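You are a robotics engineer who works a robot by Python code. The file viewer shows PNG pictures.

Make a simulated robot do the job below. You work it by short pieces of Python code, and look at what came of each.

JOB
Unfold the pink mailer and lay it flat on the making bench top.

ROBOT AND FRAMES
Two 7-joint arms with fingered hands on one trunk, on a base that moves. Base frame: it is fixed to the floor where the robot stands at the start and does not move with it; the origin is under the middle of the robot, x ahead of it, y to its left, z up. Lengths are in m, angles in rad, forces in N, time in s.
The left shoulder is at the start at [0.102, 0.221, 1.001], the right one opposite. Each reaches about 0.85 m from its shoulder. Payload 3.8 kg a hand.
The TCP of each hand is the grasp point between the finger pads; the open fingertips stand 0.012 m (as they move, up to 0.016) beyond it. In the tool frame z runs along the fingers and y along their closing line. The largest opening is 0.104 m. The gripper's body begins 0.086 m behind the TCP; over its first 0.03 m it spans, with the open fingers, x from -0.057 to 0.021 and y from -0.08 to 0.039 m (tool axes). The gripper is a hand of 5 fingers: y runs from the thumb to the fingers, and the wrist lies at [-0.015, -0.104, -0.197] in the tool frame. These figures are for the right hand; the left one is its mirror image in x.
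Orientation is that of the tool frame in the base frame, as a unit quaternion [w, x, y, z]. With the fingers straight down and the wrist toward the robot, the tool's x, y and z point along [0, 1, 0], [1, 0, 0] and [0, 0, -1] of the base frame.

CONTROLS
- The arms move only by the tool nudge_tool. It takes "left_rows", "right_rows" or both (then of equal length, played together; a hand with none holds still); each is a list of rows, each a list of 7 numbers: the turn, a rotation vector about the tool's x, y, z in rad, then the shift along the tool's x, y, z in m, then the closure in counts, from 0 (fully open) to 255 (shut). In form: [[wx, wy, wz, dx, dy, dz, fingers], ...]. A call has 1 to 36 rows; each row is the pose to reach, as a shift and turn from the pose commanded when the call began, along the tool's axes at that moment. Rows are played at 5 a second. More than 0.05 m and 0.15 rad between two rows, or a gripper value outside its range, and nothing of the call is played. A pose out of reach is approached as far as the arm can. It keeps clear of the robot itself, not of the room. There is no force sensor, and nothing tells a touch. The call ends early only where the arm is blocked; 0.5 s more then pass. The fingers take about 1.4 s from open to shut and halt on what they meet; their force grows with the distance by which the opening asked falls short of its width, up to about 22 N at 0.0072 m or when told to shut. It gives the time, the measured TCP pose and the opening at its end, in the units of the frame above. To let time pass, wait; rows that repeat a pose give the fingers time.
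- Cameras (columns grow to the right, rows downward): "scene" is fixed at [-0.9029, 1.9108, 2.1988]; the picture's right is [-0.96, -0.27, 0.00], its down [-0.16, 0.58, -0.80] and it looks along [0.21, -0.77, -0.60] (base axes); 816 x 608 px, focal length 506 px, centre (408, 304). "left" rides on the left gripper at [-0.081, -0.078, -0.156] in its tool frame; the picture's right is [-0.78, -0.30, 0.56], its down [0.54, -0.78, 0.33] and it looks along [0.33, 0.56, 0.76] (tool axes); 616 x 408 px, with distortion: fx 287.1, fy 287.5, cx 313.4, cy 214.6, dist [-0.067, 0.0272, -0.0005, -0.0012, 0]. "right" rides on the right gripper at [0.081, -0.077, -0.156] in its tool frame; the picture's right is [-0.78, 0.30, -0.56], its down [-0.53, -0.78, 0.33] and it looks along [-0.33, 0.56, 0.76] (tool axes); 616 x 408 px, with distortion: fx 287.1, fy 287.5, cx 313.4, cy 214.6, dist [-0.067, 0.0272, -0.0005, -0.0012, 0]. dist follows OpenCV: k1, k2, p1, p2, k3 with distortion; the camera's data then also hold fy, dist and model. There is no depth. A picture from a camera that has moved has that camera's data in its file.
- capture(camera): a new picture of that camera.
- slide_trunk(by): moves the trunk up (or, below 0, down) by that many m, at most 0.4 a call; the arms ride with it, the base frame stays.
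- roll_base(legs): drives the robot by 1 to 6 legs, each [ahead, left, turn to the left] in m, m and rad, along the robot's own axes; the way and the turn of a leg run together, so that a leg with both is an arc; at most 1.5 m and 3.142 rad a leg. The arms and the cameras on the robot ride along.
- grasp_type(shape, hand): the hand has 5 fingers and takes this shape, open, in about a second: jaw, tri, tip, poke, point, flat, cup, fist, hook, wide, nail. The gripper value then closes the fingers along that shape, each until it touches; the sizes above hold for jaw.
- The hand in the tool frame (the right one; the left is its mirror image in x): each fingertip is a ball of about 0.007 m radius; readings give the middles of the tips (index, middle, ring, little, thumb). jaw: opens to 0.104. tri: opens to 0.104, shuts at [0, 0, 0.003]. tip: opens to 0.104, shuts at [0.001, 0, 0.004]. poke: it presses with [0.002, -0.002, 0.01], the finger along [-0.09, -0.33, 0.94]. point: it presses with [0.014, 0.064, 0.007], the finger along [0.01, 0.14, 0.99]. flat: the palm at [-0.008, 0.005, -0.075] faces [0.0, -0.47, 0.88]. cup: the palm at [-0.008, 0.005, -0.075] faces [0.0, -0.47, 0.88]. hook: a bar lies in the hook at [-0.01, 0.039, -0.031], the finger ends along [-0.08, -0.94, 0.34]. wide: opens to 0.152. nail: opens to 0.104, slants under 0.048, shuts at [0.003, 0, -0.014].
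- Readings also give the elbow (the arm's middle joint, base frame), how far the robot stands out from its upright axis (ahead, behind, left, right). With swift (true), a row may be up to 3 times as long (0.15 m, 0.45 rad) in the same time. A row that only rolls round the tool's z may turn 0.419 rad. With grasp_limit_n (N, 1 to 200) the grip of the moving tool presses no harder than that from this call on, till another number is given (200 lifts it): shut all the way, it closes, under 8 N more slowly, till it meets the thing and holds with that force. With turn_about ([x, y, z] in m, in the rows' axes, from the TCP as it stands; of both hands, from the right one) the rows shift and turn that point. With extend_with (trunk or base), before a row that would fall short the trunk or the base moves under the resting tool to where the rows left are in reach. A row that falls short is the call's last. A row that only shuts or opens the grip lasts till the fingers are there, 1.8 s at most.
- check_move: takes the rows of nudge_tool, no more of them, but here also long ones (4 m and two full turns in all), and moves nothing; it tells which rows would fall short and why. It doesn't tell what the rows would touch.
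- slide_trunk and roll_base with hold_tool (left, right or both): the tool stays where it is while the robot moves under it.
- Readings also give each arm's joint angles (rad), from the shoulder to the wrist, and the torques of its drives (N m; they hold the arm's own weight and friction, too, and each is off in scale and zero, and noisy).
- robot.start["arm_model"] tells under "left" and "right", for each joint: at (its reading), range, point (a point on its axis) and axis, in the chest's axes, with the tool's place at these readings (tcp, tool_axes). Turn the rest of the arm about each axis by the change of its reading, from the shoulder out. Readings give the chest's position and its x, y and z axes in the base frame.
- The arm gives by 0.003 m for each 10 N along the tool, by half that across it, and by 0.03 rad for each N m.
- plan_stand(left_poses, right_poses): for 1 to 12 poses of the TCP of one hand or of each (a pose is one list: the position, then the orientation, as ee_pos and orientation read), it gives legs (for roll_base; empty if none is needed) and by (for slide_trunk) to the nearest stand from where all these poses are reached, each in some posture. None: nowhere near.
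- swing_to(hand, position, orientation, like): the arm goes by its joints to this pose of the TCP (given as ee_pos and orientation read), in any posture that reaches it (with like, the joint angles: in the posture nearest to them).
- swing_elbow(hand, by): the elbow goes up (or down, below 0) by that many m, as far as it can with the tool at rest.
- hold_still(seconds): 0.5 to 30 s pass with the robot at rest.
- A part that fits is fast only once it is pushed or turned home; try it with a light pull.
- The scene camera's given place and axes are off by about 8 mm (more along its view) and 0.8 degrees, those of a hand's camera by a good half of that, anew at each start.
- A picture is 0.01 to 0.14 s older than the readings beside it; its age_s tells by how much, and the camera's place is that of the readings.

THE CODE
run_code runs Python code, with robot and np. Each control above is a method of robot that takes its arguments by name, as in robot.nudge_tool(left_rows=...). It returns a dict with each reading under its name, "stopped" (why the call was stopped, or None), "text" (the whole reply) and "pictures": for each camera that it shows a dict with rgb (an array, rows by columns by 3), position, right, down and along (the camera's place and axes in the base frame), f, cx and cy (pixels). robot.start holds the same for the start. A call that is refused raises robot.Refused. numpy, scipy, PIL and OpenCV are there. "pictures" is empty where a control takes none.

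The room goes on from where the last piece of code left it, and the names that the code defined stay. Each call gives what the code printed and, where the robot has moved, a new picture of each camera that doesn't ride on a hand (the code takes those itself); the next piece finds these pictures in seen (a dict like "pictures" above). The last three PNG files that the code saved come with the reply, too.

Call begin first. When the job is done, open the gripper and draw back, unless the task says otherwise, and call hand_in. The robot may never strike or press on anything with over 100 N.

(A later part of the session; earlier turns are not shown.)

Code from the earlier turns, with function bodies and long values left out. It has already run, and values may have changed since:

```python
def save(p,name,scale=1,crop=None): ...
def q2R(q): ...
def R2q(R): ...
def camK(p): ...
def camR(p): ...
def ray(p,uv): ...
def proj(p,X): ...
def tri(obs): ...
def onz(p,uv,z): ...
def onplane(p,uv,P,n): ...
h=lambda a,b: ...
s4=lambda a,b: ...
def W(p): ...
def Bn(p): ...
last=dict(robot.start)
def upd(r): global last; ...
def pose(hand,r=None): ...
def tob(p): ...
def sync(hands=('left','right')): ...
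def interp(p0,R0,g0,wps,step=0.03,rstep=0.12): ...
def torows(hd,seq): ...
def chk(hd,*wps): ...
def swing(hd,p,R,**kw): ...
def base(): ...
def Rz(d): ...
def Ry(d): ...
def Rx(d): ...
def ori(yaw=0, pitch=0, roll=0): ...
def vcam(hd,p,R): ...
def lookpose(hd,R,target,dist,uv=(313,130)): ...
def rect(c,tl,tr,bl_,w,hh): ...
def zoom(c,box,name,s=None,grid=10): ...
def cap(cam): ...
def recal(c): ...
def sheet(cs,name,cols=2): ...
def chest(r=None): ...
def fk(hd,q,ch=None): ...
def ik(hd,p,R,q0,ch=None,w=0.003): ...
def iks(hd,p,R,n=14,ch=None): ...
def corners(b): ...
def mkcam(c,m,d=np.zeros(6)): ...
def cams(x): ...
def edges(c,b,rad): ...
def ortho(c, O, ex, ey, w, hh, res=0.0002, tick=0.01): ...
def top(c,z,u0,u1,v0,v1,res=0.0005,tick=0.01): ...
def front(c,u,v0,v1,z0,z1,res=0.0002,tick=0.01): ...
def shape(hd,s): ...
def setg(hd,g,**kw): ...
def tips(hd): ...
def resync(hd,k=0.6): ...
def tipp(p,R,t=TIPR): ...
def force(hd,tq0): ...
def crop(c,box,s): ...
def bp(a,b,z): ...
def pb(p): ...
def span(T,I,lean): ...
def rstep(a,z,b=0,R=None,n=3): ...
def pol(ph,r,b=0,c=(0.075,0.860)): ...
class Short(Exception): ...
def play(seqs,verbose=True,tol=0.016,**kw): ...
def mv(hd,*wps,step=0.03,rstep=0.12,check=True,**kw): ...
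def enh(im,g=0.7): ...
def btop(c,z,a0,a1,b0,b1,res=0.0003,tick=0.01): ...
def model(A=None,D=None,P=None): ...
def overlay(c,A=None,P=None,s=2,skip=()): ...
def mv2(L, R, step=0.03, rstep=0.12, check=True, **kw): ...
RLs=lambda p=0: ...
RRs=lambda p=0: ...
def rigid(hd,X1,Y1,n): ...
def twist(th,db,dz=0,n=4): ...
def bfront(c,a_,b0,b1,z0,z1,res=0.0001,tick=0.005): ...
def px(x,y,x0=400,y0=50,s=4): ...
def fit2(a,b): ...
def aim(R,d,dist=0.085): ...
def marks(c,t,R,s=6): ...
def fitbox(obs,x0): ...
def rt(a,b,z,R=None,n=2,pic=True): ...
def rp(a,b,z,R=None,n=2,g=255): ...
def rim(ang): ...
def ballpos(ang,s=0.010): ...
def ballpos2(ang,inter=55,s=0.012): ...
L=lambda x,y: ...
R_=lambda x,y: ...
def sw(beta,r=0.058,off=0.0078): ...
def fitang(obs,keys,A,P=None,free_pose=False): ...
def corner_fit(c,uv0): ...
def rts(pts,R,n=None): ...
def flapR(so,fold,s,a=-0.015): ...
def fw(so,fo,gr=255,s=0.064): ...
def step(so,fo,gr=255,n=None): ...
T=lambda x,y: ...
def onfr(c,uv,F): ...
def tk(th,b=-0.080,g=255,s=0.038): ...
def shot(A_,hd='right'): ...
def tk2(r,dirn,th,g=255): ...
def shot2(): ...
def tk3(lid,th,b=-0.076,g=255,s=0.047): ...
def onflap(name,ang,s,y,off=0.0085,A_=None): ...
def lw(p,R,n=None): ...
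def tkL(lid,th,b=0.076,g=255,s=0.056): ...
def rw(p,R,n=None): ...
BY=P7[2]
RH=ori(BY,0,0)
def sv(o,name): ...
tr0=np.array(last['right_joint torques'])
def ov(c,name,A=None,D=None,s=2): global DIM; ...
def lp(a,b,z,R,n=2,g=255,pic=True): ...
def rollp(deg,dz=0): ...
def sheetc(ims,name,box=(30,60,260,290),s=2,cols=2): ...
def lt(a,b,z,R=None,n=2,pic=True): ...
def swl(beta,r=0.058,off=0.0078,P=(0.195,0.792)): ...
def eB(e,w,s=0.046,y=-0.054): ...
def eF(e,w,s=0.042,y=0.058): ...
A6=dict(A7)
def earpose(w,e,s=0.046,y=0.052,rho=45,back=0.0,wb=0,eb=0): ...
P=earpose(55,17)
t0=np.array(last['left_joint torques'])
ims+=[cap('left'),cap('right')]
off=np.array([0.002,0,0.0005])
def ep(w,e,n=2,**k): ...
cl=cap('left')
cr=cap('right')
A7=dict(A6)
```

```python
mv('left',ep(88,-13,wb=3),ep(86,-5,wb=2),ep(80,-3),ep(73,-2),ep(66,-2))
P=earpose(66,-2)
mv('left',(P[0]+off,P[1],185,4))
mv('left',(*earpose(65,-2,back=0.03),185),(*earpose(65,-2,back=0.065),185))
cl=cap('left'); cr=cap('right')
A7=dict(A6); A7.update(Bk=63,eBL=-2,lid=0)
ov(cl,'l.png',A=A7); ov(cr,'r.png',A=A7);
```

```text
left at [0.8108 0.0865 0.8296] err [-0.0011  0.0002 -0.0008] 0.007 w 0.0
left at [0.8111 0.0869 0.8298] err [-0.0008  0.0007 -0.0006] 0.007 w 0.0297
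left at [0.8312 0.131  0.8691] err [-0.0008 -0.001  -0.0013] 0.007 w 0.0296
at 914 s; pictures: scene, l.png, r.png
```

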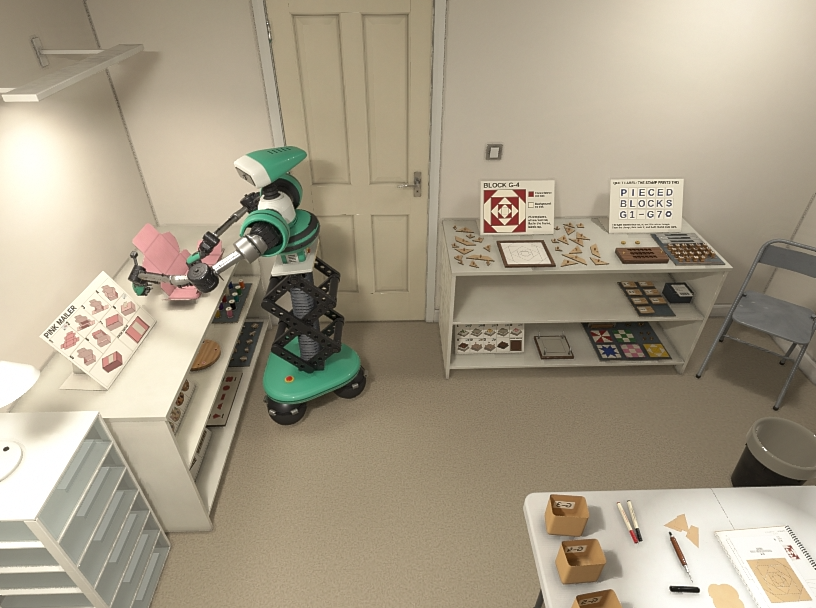

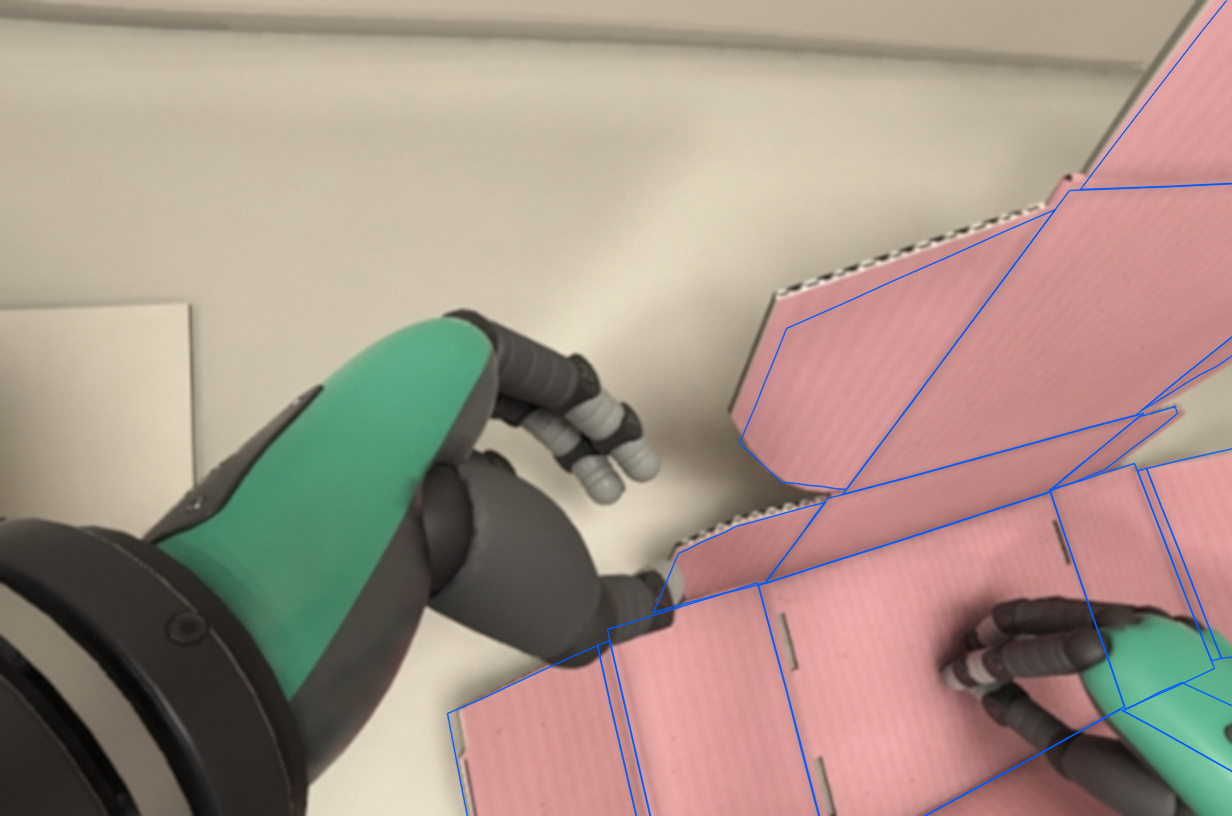

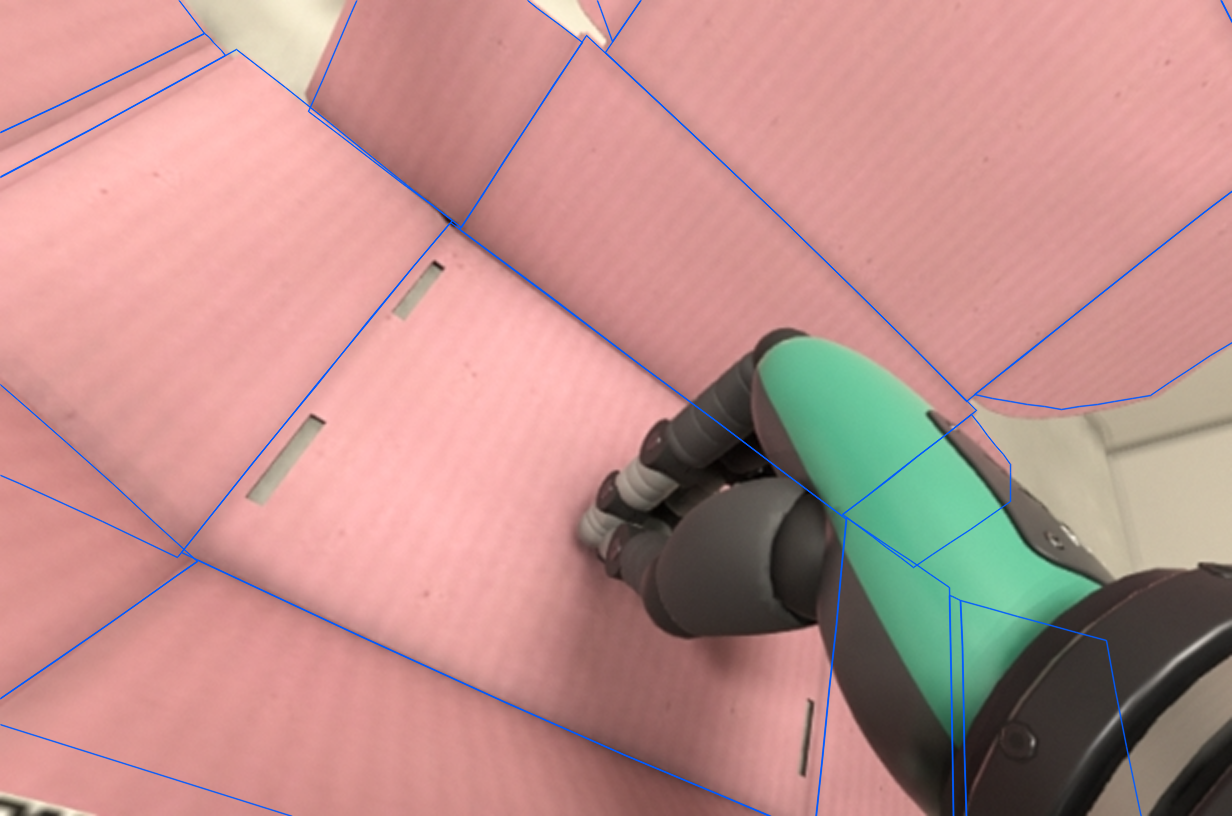

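```python
A6.update(Bk=63,eBL=-4,lid=0,wL=-2)
def fearpose(w,e,s=0.046,y=0.052,rho=40,back=0.0,wb=0,eb=0):
    def fr(w,e):
        w_,e_=np.radians(w),np.radians(e)
        up=np.array([-np.cos(w_),0,np.sin(w_)]); ni=np.array([np.sin(w_),0,np.cos(w_)]); b=np.array([0,1.,0])
        d=np.cos(e_)*b+np.sin(e_)*ni; n=np.cos(e_)*ni-np.sin(e_)*b
        return up,d,n
    up,d,n=fr(w,e)
    p=np.array([-0.0687,0.109,0.783])+y*up+s*d
    up,d,n=fr(w+wb,e+eb)
    z=-(np.cos(np.radians(rho))*up+np.sin(np.radians(rho))*d)
    R=np.column_stack([np.cross(n,z),n,z])
    return bp(*(p-back*z)),Rz(BY)@R
pre=fearpose(65,17,back=0.06)
chk('left',(bp(0.05,0.22,0.94),ori(-10,0,-30),185),(pre[0]+[0.01,0.01,0.03],pre[1],185),(*pre,185),(*fearpose(65,17),185),(*fearpose(89,10),185),(*fearpose(89,-20),185))
for P in [pre,fearpose(65,17),fearpose(89,10),fearpose(89,-20)]:
    r_=ik('left',P[0],P[1],np.array(last['left_joint angles'])); o=fk('left',r_[0]); print(r_[0].round(2),round(r_[1],4),'elb',o[2][3].round(2),'wr',o[2][5].round(3),'cam',(P[0]+P[1]@np.array([-0.081,-0.078,-0.156])).round(3))
print(pre[1].round(2), ori(-10,0,-30).round(2), pose('left')[1].round(2))
```

```text
every row is in reach
left fingertips at the last pose, as now bent (base frame): [[0.598, 0.277, 0.836], [0.59, 0.288, 0.825], [0.537, 0.311, 0.86], [0.528, 0.321, 0.857], [0.56, 0.257, 0.831]]
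[ 0.31  1.29 -0.75  2.22  0.78 -0.16  0.8 ] 0.0 elb [0.29 0.51 1.08] wr [0.519 0.287 0.985] cam [0.502 0.183 1.011]
[ 0.28  1.04 -0.78  2.1   0.69 -0.22  0.7 ] 0.0 elb [0.3  0.48 1.01] wr [0.528 0.25  0.939] cam [0.511 0.146 0.965]
[ 0.5   0.98 -0.82  2.02  1.02 -0.59  0.82] 0.0 elb [0.34 0.46 1.01] wr [0.577 0.242 0.975] cam [0.584 0.139 1.005]
[ 0.11  0.81 -0.65  2.29  0.06 -0.93  1.65] 0.0001 elb [0.27 0.43 0.96] wr [0.486 0.181 0.974] cam [0.544 0.095 1.005]
[[ 0.48  0.86  0.15]
 [ 0.73 -0.3  -0.62]
 [-0.49  0.4  -0.77]] [[ 0.15  0.98 -0.09]
 [ 0.85 -0.17 -0.49]
 [-0.5   0.   -0.87]] [[-0.27  0.91 -0.32]
 [ 0.7  -0.04 -0.71]
 [-0.66 -0.42 -0.63]]
at 914 s; pictures: scene
```

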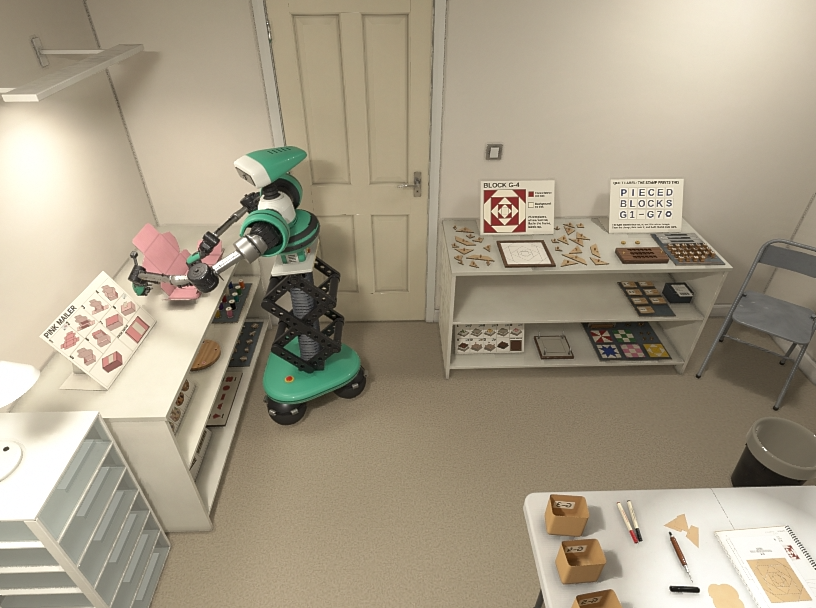

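```python
fk_=dict(rho=30,s=0.044,y=0.053)
pre=fearpose(65,17,back=0.055,**fk_)
mv('left',(bp(0.09,0.225,0.91),pose('left')[1],185),(bp(0.02,0.22,0.93),ori(-10,0,-30),185),(pre[0]+[0.01,0.01,0.025],pre[1],185),(*pre,185))
print(last['left_joint angles'])
cl=cap('left'); cr=cap('right')
ov(cl,'l.png'); ov(cr,'r.png');
```

```text
left at [0.6232 0.1103 0.8828] err [-0.0032 -0.     -0.0002] 0.009 w 0.0296
[0.618, 1.312, -1.096, 2.354, 0.054, -0.414, 1.459]
at 917 s; pictures: scene, l.png, r.png
```

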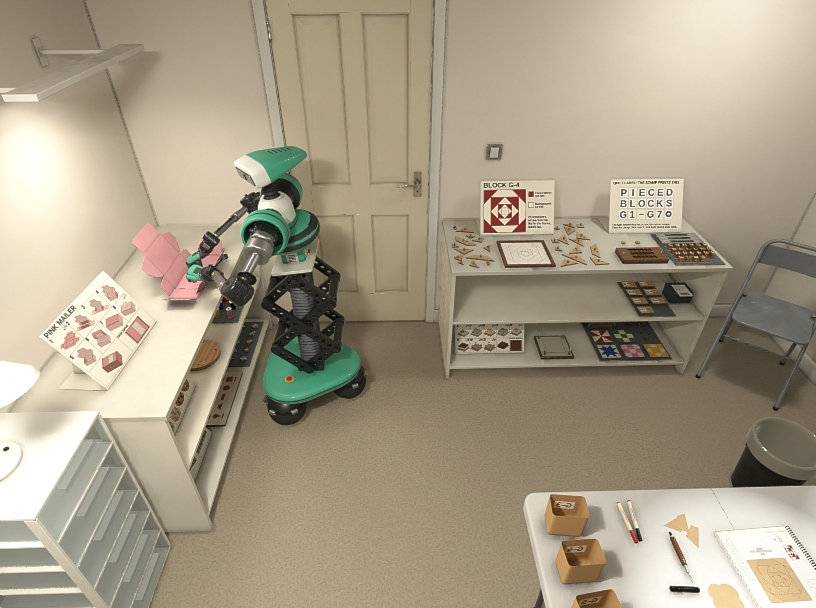

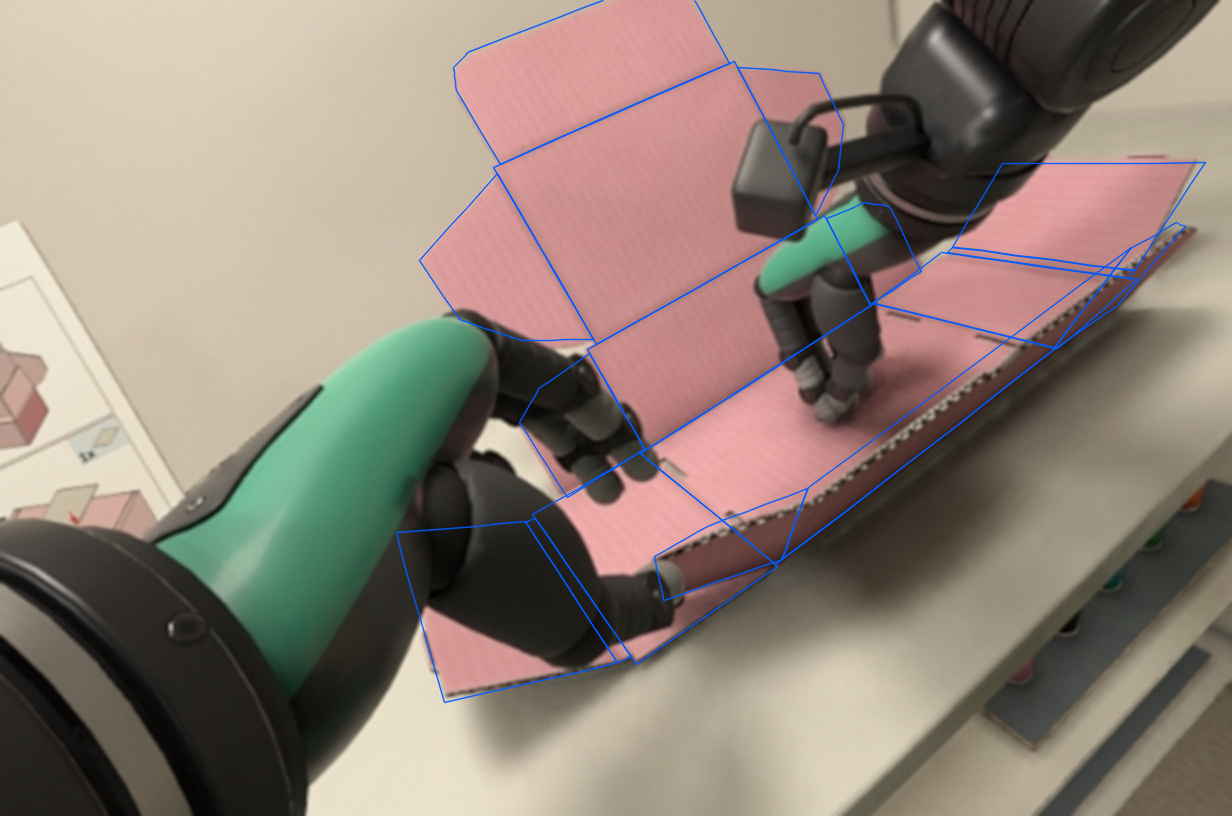

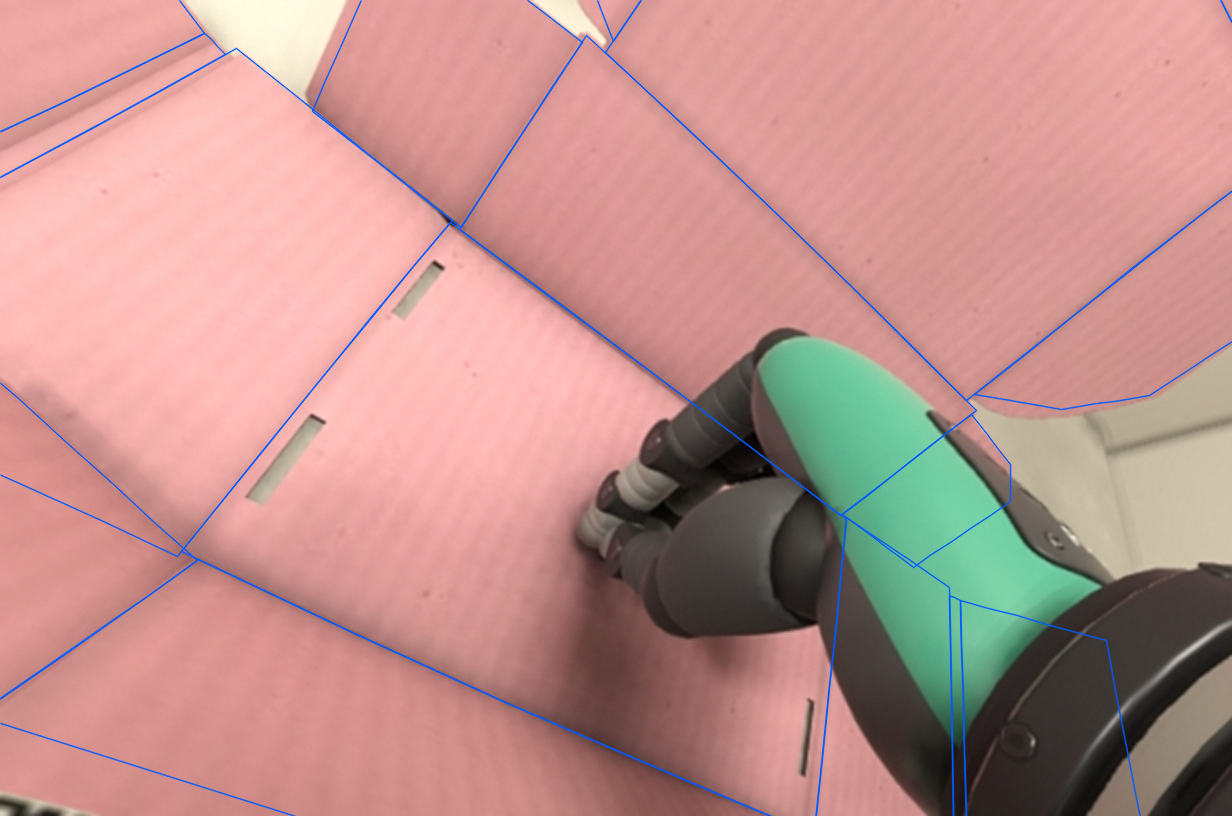

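```python
off=np.array([0.0025,0,0.0005])
def fp(w,e,n=2,g=255,**k):
    P=fearpose(w,e,**fk_,**k); return (P[0]+off,P[1],g,n)
mv('left',fp(62,18,2,185,back=0.025),fp(62,18,3,185))
t0=np.array(last['left_joint torques'])
setg('left',255,grasp_limit_n=20)
print(last['left_fingertips'],force('left',t0))
c0=cap('left')
mv('left',fp(69,16),fp(76,13,wb=2),fp(82,10,wb=3),fp(87,5,wb=3))
print(last['left_fingertips'],force('left',t0),last['left_joint angles'])
cl=cap('left'); cr=cap('right')
A7=dict(A6); A7.update(F=85,eFL=8)
ov(cl,'l.png',A=A7); sheet([c0,cr],'s.png')
```

```text
left at [0.6377 0.0841 0.8349] err [-0.0017  0.0004 -0.0018] 0.006 w 0.0296
[[-0.0082, 0.0041, 0.003], [0.0099, 0.0038, 0.0032], [0.0248, -0.0063, -0.0637], [0.0354, -0.0071, -0.0692], [0.0002, -0.0082, 0.0025]] [ 3.3 -2.2 -4.3]
left at [0.6521 0.0839 0.8347] err [-0.0013 -0.0017 -0.0019] 0.007 w 0.0004
[[-0.008, 0.0029, 0.0021], [0.0099, 0.0038, 0.0032], [0.025, -0.0052, -0.0666], [0.0366, -0.0064, -0.0717], [0.0012, -0.0091, 0.0023]] [-7.9  5.  -1.9] [0.948, 1.068, -1.328, 2.142, 0.609, -0.693, 1.391]
at 923 s; pictures: scene, l.png, s.png
```

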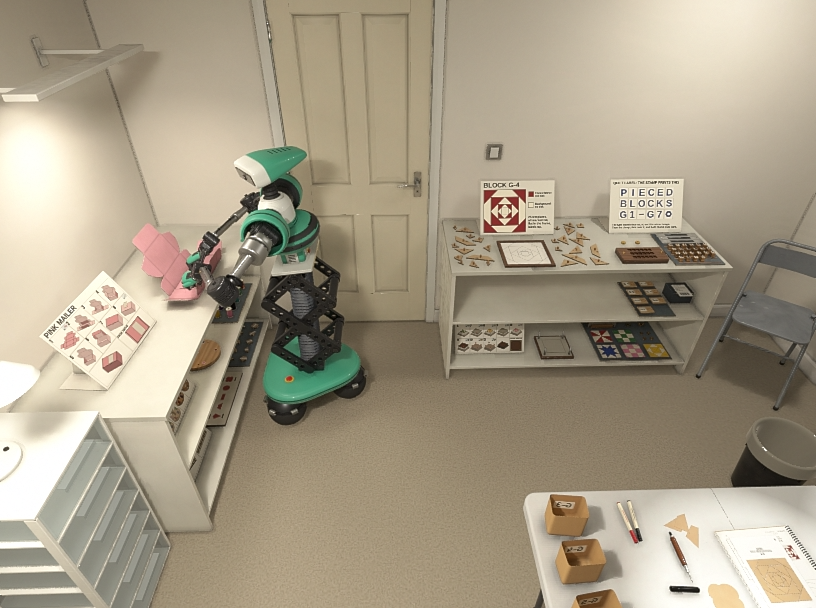

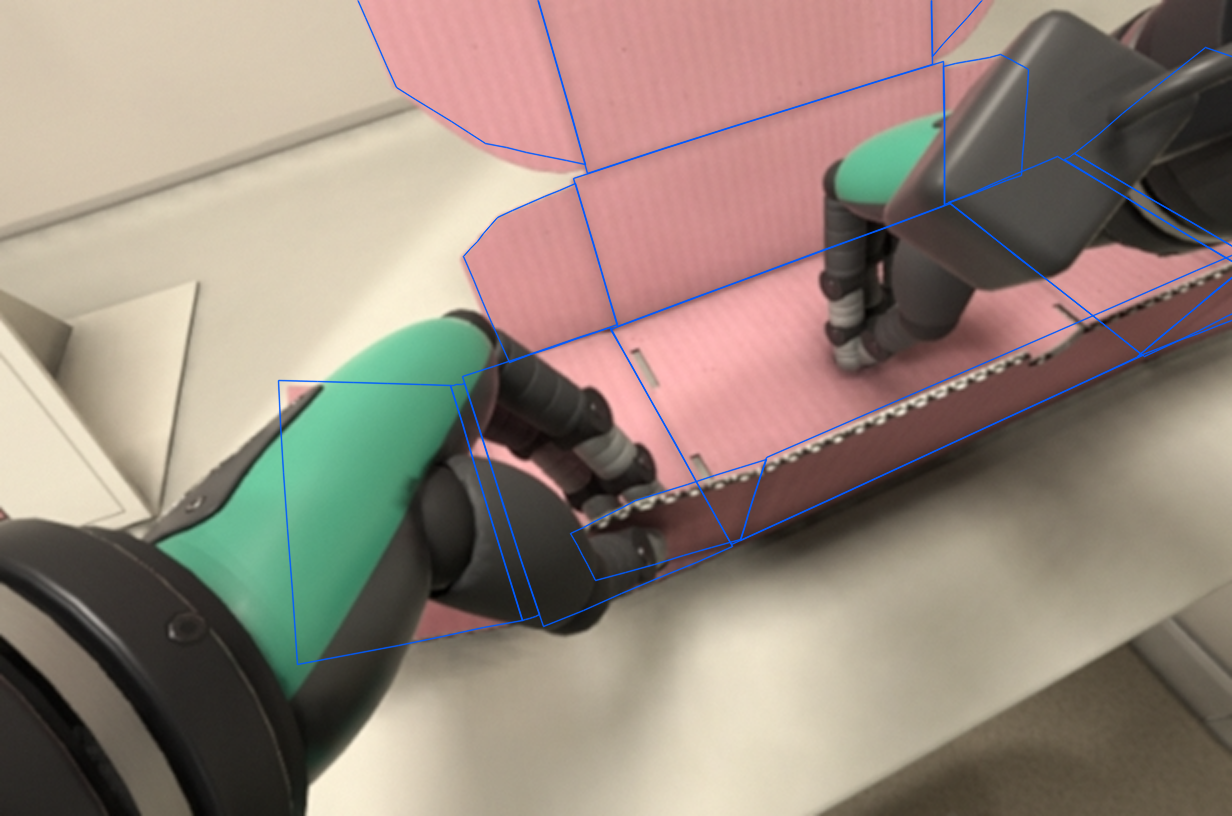

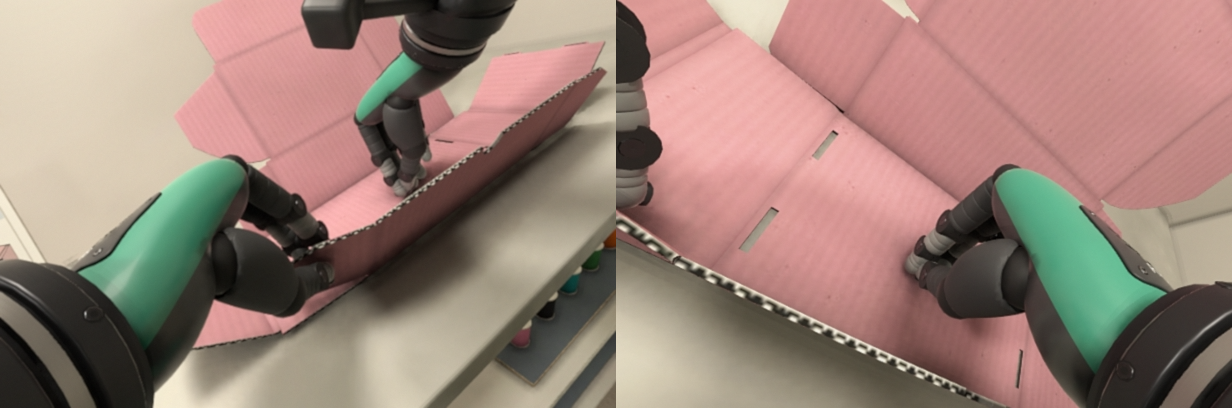

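```python
mv('left',fp(88,-2,wb=4),fp(88,-9,wb=4),fp(88,-15,wb=4),fp(88,-21,wb=4))
print(last['left_fingertips'],force('left',t0),last['left_joint angles'])
cl=cap('left'); cr=cap('right')
A7=dict(A6); A7.update(F=86,eFL=-18)
ov(cl,'l.png',A=A7); ov(cr,'r.png',A=A7);
```

```text
left at [0.6333 0.0836 0.8346] err [-0.0014  0.0006 -0.0013] 0.007 w 0.0
[[-0.0094, 0.0038, 0.0023], [0.0084, 0.0035, 0.0036], [0.025, -0.0052, -0.0666], [0.0366, -0.0064, -0.0717], [-0.0002, -0.0088, 0.0016]] [-4.6  7.1 -4.8] [0.794, 0.958, -1.271, 2.293, 0.201, -1.187, 1.953]
at 925 s; pictures: scene, l.png, r.png
```

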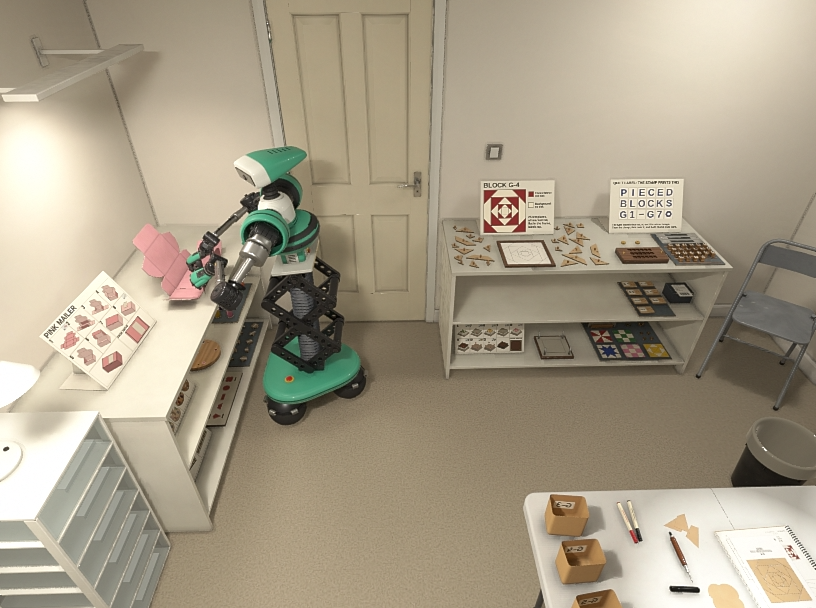

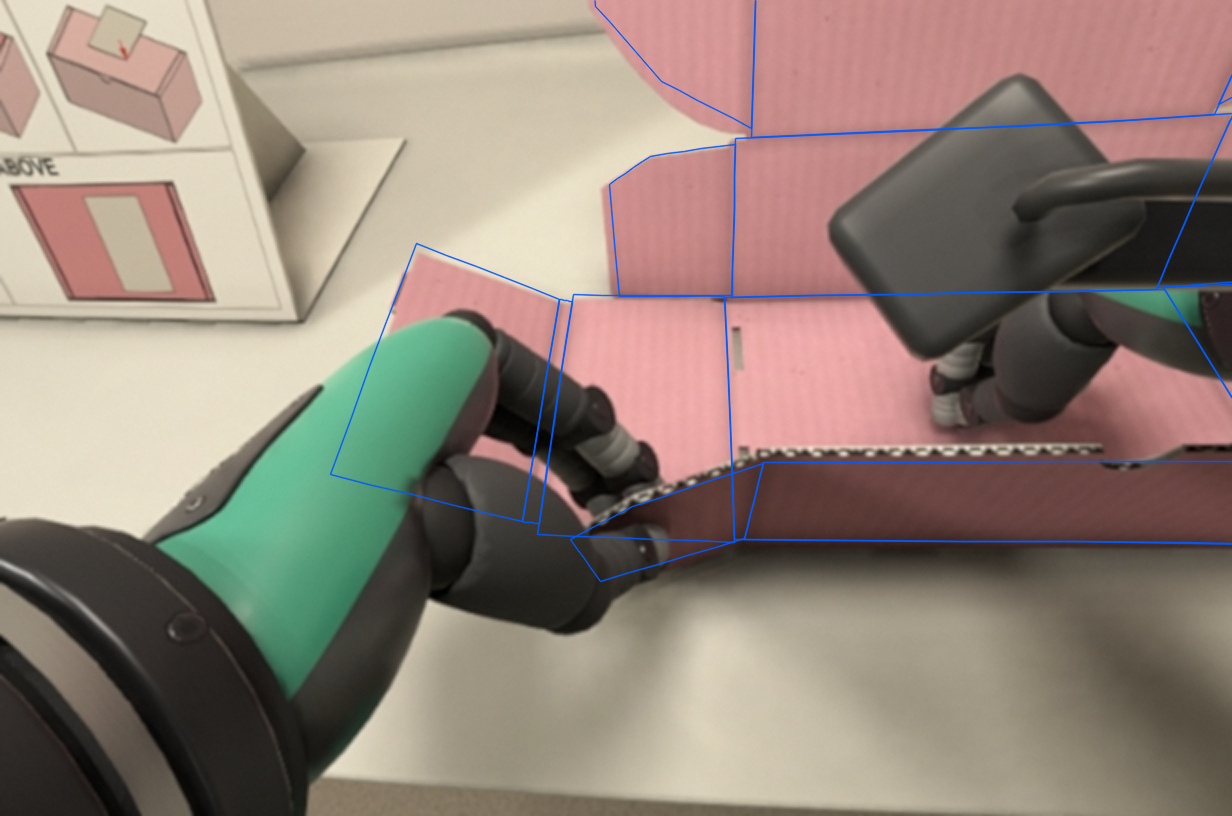

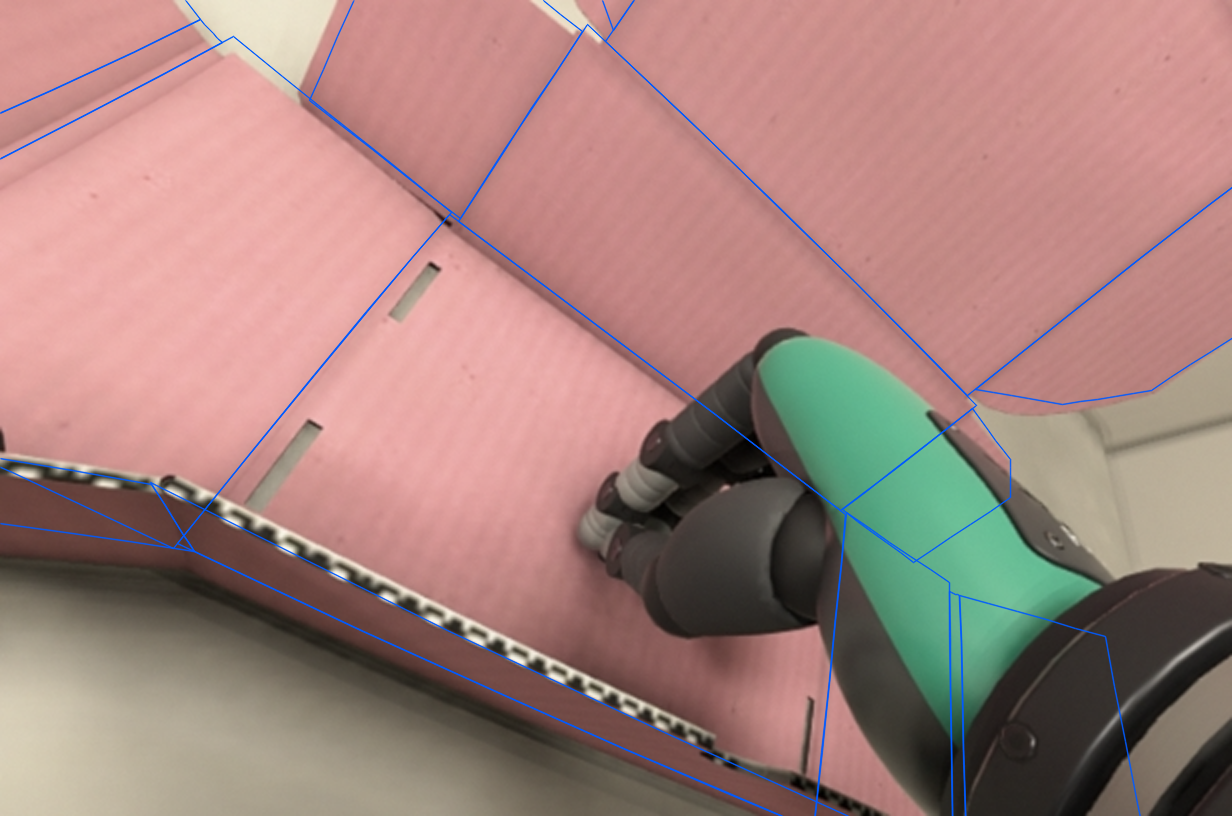

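```python
mv('left',fp(87,-13,wb=3),fp(85,-5,wb=2),fp(79,-3),fp(73,-2),fp(68,-2))
mv('left',fp(68,-2,4,185))
mv('left',fp(68,-2,2,185,back=0.03),fp(68,-2,2,185,back=0.07))
cl=cap('left'); cr=cap('right')
A7=dict(A6); A7.update(F=68,eFL=-3)
ov(cl,'l.png',A=A7); ov(cr,'r.png',A=A7); print(pb(pose('right')[0]),force('right',tr0),last['chest position'])
```

```text
left at [0.629  0.0858 0.8303] err [-0.0021 -0.0001 -0.0018] 0.001 w 0.0
left at [0.6296 0.0867 0.8319] err [-0.0015  0.0007 -0.0002] 0.003 w 0.0295
left at [0.6065 0.1215 0.8873] err [-0.001   0.0003 -0.0005] 0.003 w 0.0295
[-0.0135  0.0106  0.7947] [-1.2 -1.5 15.8] [0.2005, 0.0751, 1.1747]
at 932 s; pictures: scene, l.png, r.png
```

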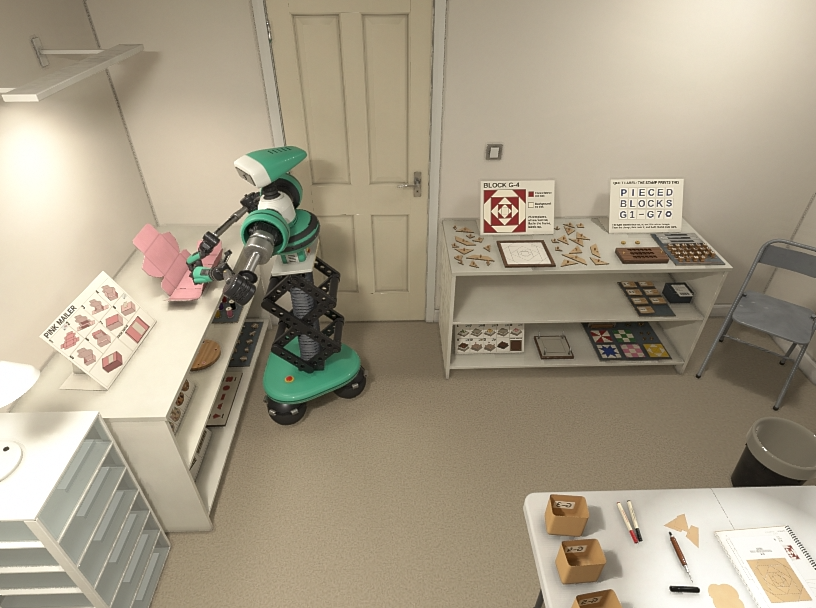

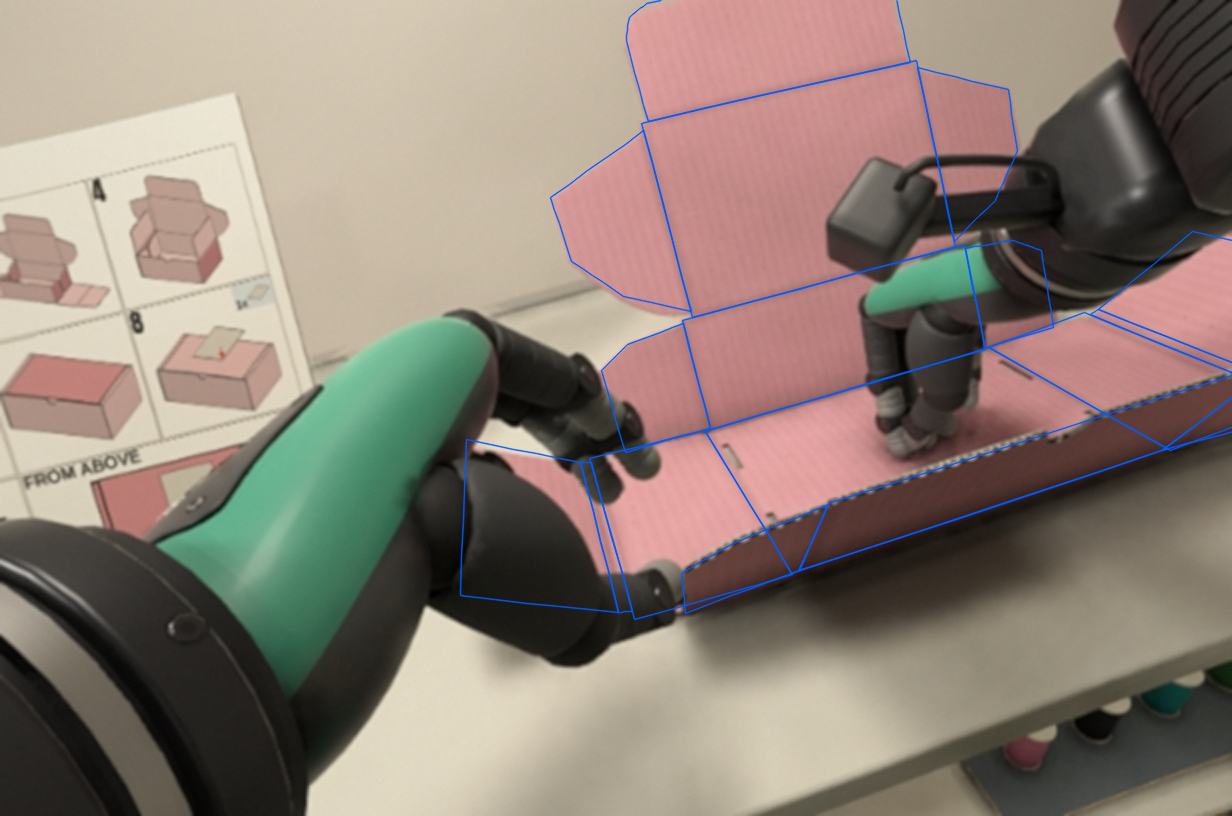

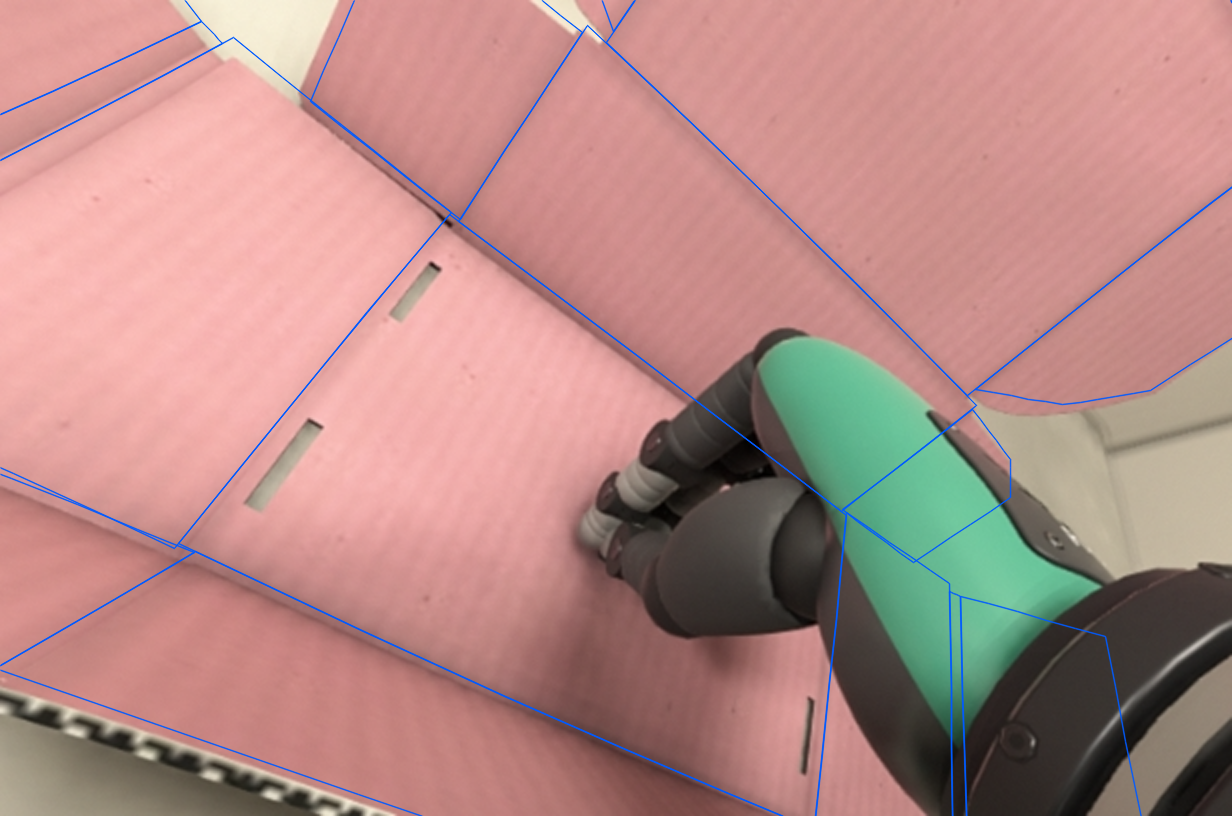

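```python
A6.update(F=68,eFL=-3)
Re=Rz(BY)@Ry(-20)@ori(-50,0,0)
mv('left',(bp(-0.07,0.2,0.94),ori(-25,10,-15),185),(bp(-0.03,0.18,0.95),Re,185))
shape('left','point')
def bk(w,y=0.066,b=0.08,off=0.0085):
    w_=np.radians(w); up=np.array([np.cos(w_),0,np.sin(w_)]); no=np.array([np.sin(w_),0,-np.cos(w_)])
    return bp(*(np.array([0.067,b,0.783])+y*up-off*no))
print([pb(bk(w)).round(3) for w in (75,63,40,20,0)])
mv('left',lw(bk(78)+[0,0.01,0.05],Re),lw(bk(72),Re,2))
print(last['left_joint angles'])
cl=cap('left'); cr=cap('right'); sheet([cl,cr],'s.png')
```

```text
left at [0.6874 0.1142 0.9503] err [-0.0014  0.0018  0.0003] 0.005 w 0.0295
[array([0.076, 0.08 , 0.849]), array([0.089, 0.08 , 0.846]), array([0.112, 0.08 , 0.832]), array([0.126, 0.08 , 0.814]), array([0.133, 0.08 , 0.792])]
left at [0.767  0.0702 0.838 ] err [-0.0021  0.0005  0.    ] 0.008 w 0.0
[1.138, 0.78, -1.391, 1.791, 0.656, -0.639, 0.304]
at 938 s; pictures: scene, s.png
```

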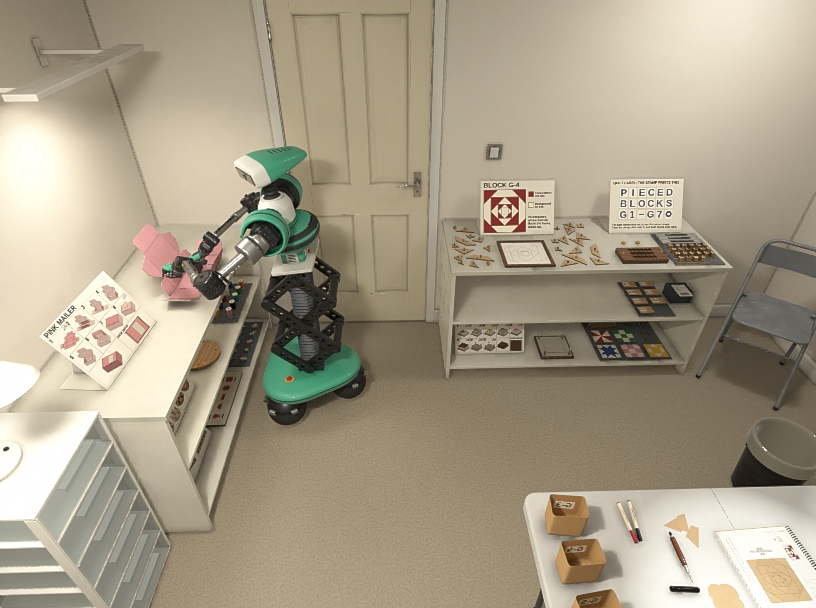

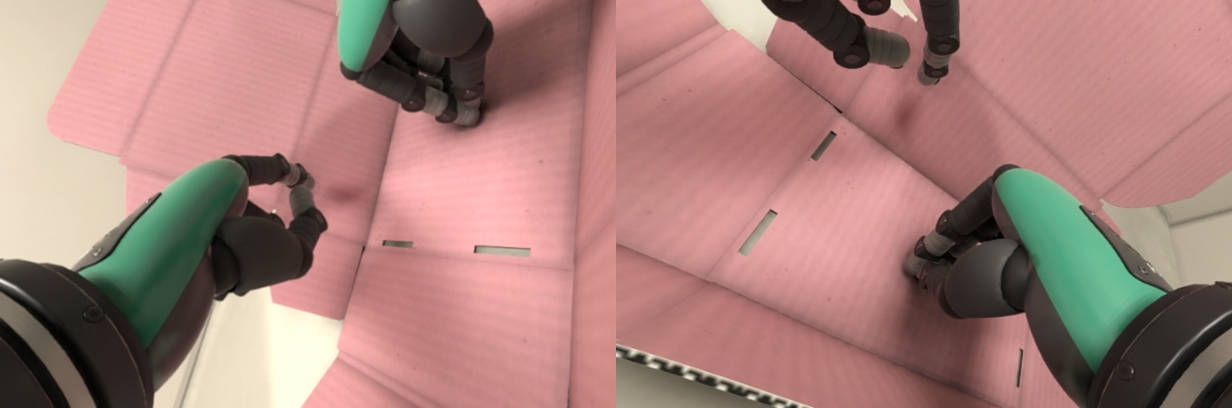

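```python
def Rb(w): return Rz(BY)@Ry(-8-12*w/65)@ori(-50,0,0)
mv('left',*[lw(bk(w),Rb(w),2) for w in (62,54,46,38,30,22)])
ims=[cap('left'),cap('right')]
mv('left',*[lw(bk(w),Rb(w),2) for w in (15,8,3)])
t0=np.array(last['left_joint torques'])
lt(0.133,0.08,0.7895,R=Rb(0),n=3,pic=False)
ims+=[cap('left'),cap('right')]
sheet(ims,'s.png')
mv('left',lw(bk(0)+[-0.005,0,0.02],Rb(0),3),lw(bk(0)+[-0.03,0.03,0.10],Rb(0)))
cl=cap('left'); A7=dict(A6); A7.update(Bk=5,lid=-5,tuck=0)
ov(cl,'l.png',A=A7);
```

```text
left at [0.8119 0.0694 0.8089] err [-0.0018  0.0001 -0.0003] 0.003 w 0.0958
left at [0.8195 0.0699 0.7906] err [-0.0013  0.0007  0.0002] 0.002 w 0.0002
tip [0.1321 0.0815 0.7892] F [-0.5  0.9  2.9]
left at [0.7892 0.0991 0.885 ] err [-0.0021 -0.0001 -0.0023] 0.006 w 0.0
at 945 s; pictures: scene, s.png, l.png
```

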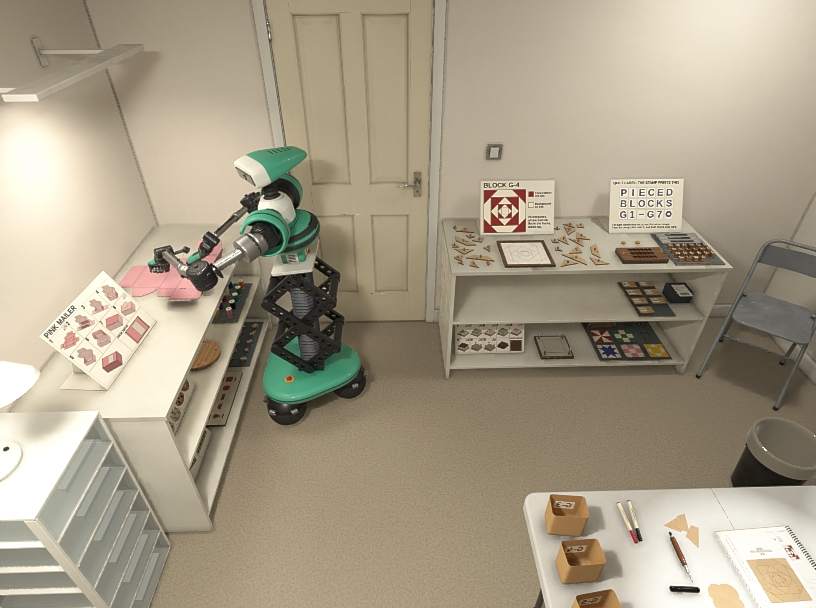

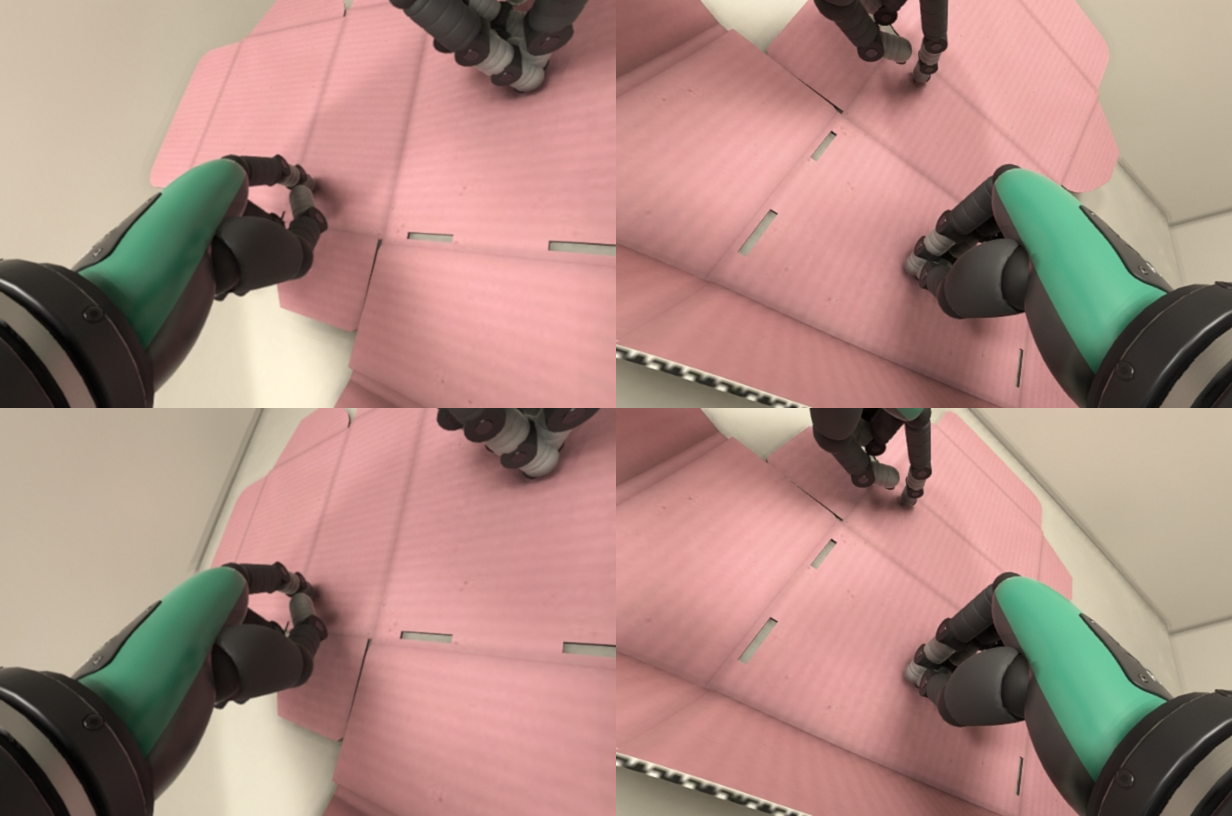

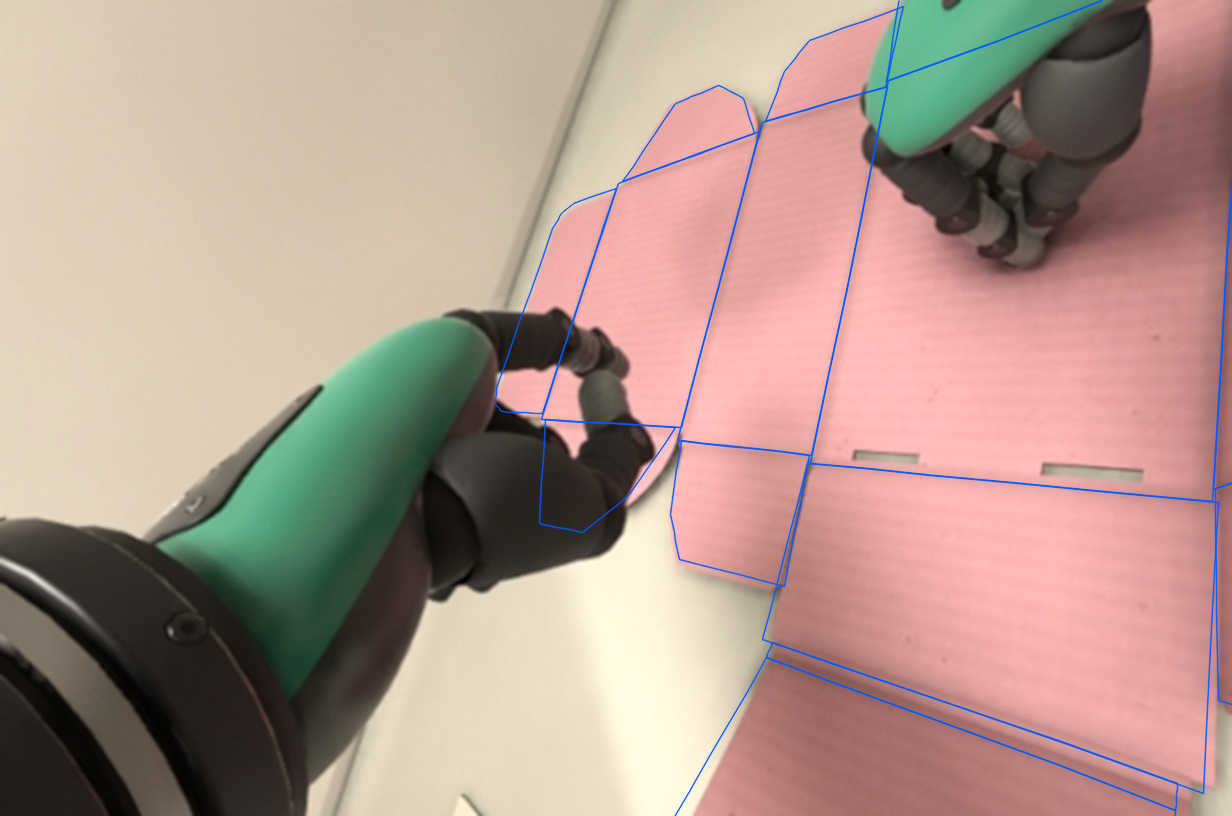

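```python
A6=dict(A7)
mv('left',lw(bp(0.06,0.16,0.93),ori(-55+BY,5,0)))
c0=cap('left')
mv('right',(bp(-0.014,0.011,0.790),RH,255,2),tol=0.035); print(force('right',tr0))
c1=cap('right')
mv('right',(bp(-0.034,0.011,0.790),RH,255,5),tol=0.035); print(force('right',tr0))
c2=cap('right'); cl=cap('left')
sheet([c0,cl,c1,c2],'s.png')
```

```text
left at [0.7508 0.1515 0.9223] err [-0.0032 -0.0006 -0.0021] 0.006 w 0.0
right at [ 0.7038 -0.0572  0.7948] err [ 0.0005 -0.0004  0.0048] 0.007 w 0.0002
[-1.   2.4  7.3]
right at [ 0.6859 -0.058   0.7941] err [ 0.0027 -0.0015  0.0041] 0.01 w 0.0002
[3.2 0.2 8.2]
at 948 s; pictures: scene, s.png
```

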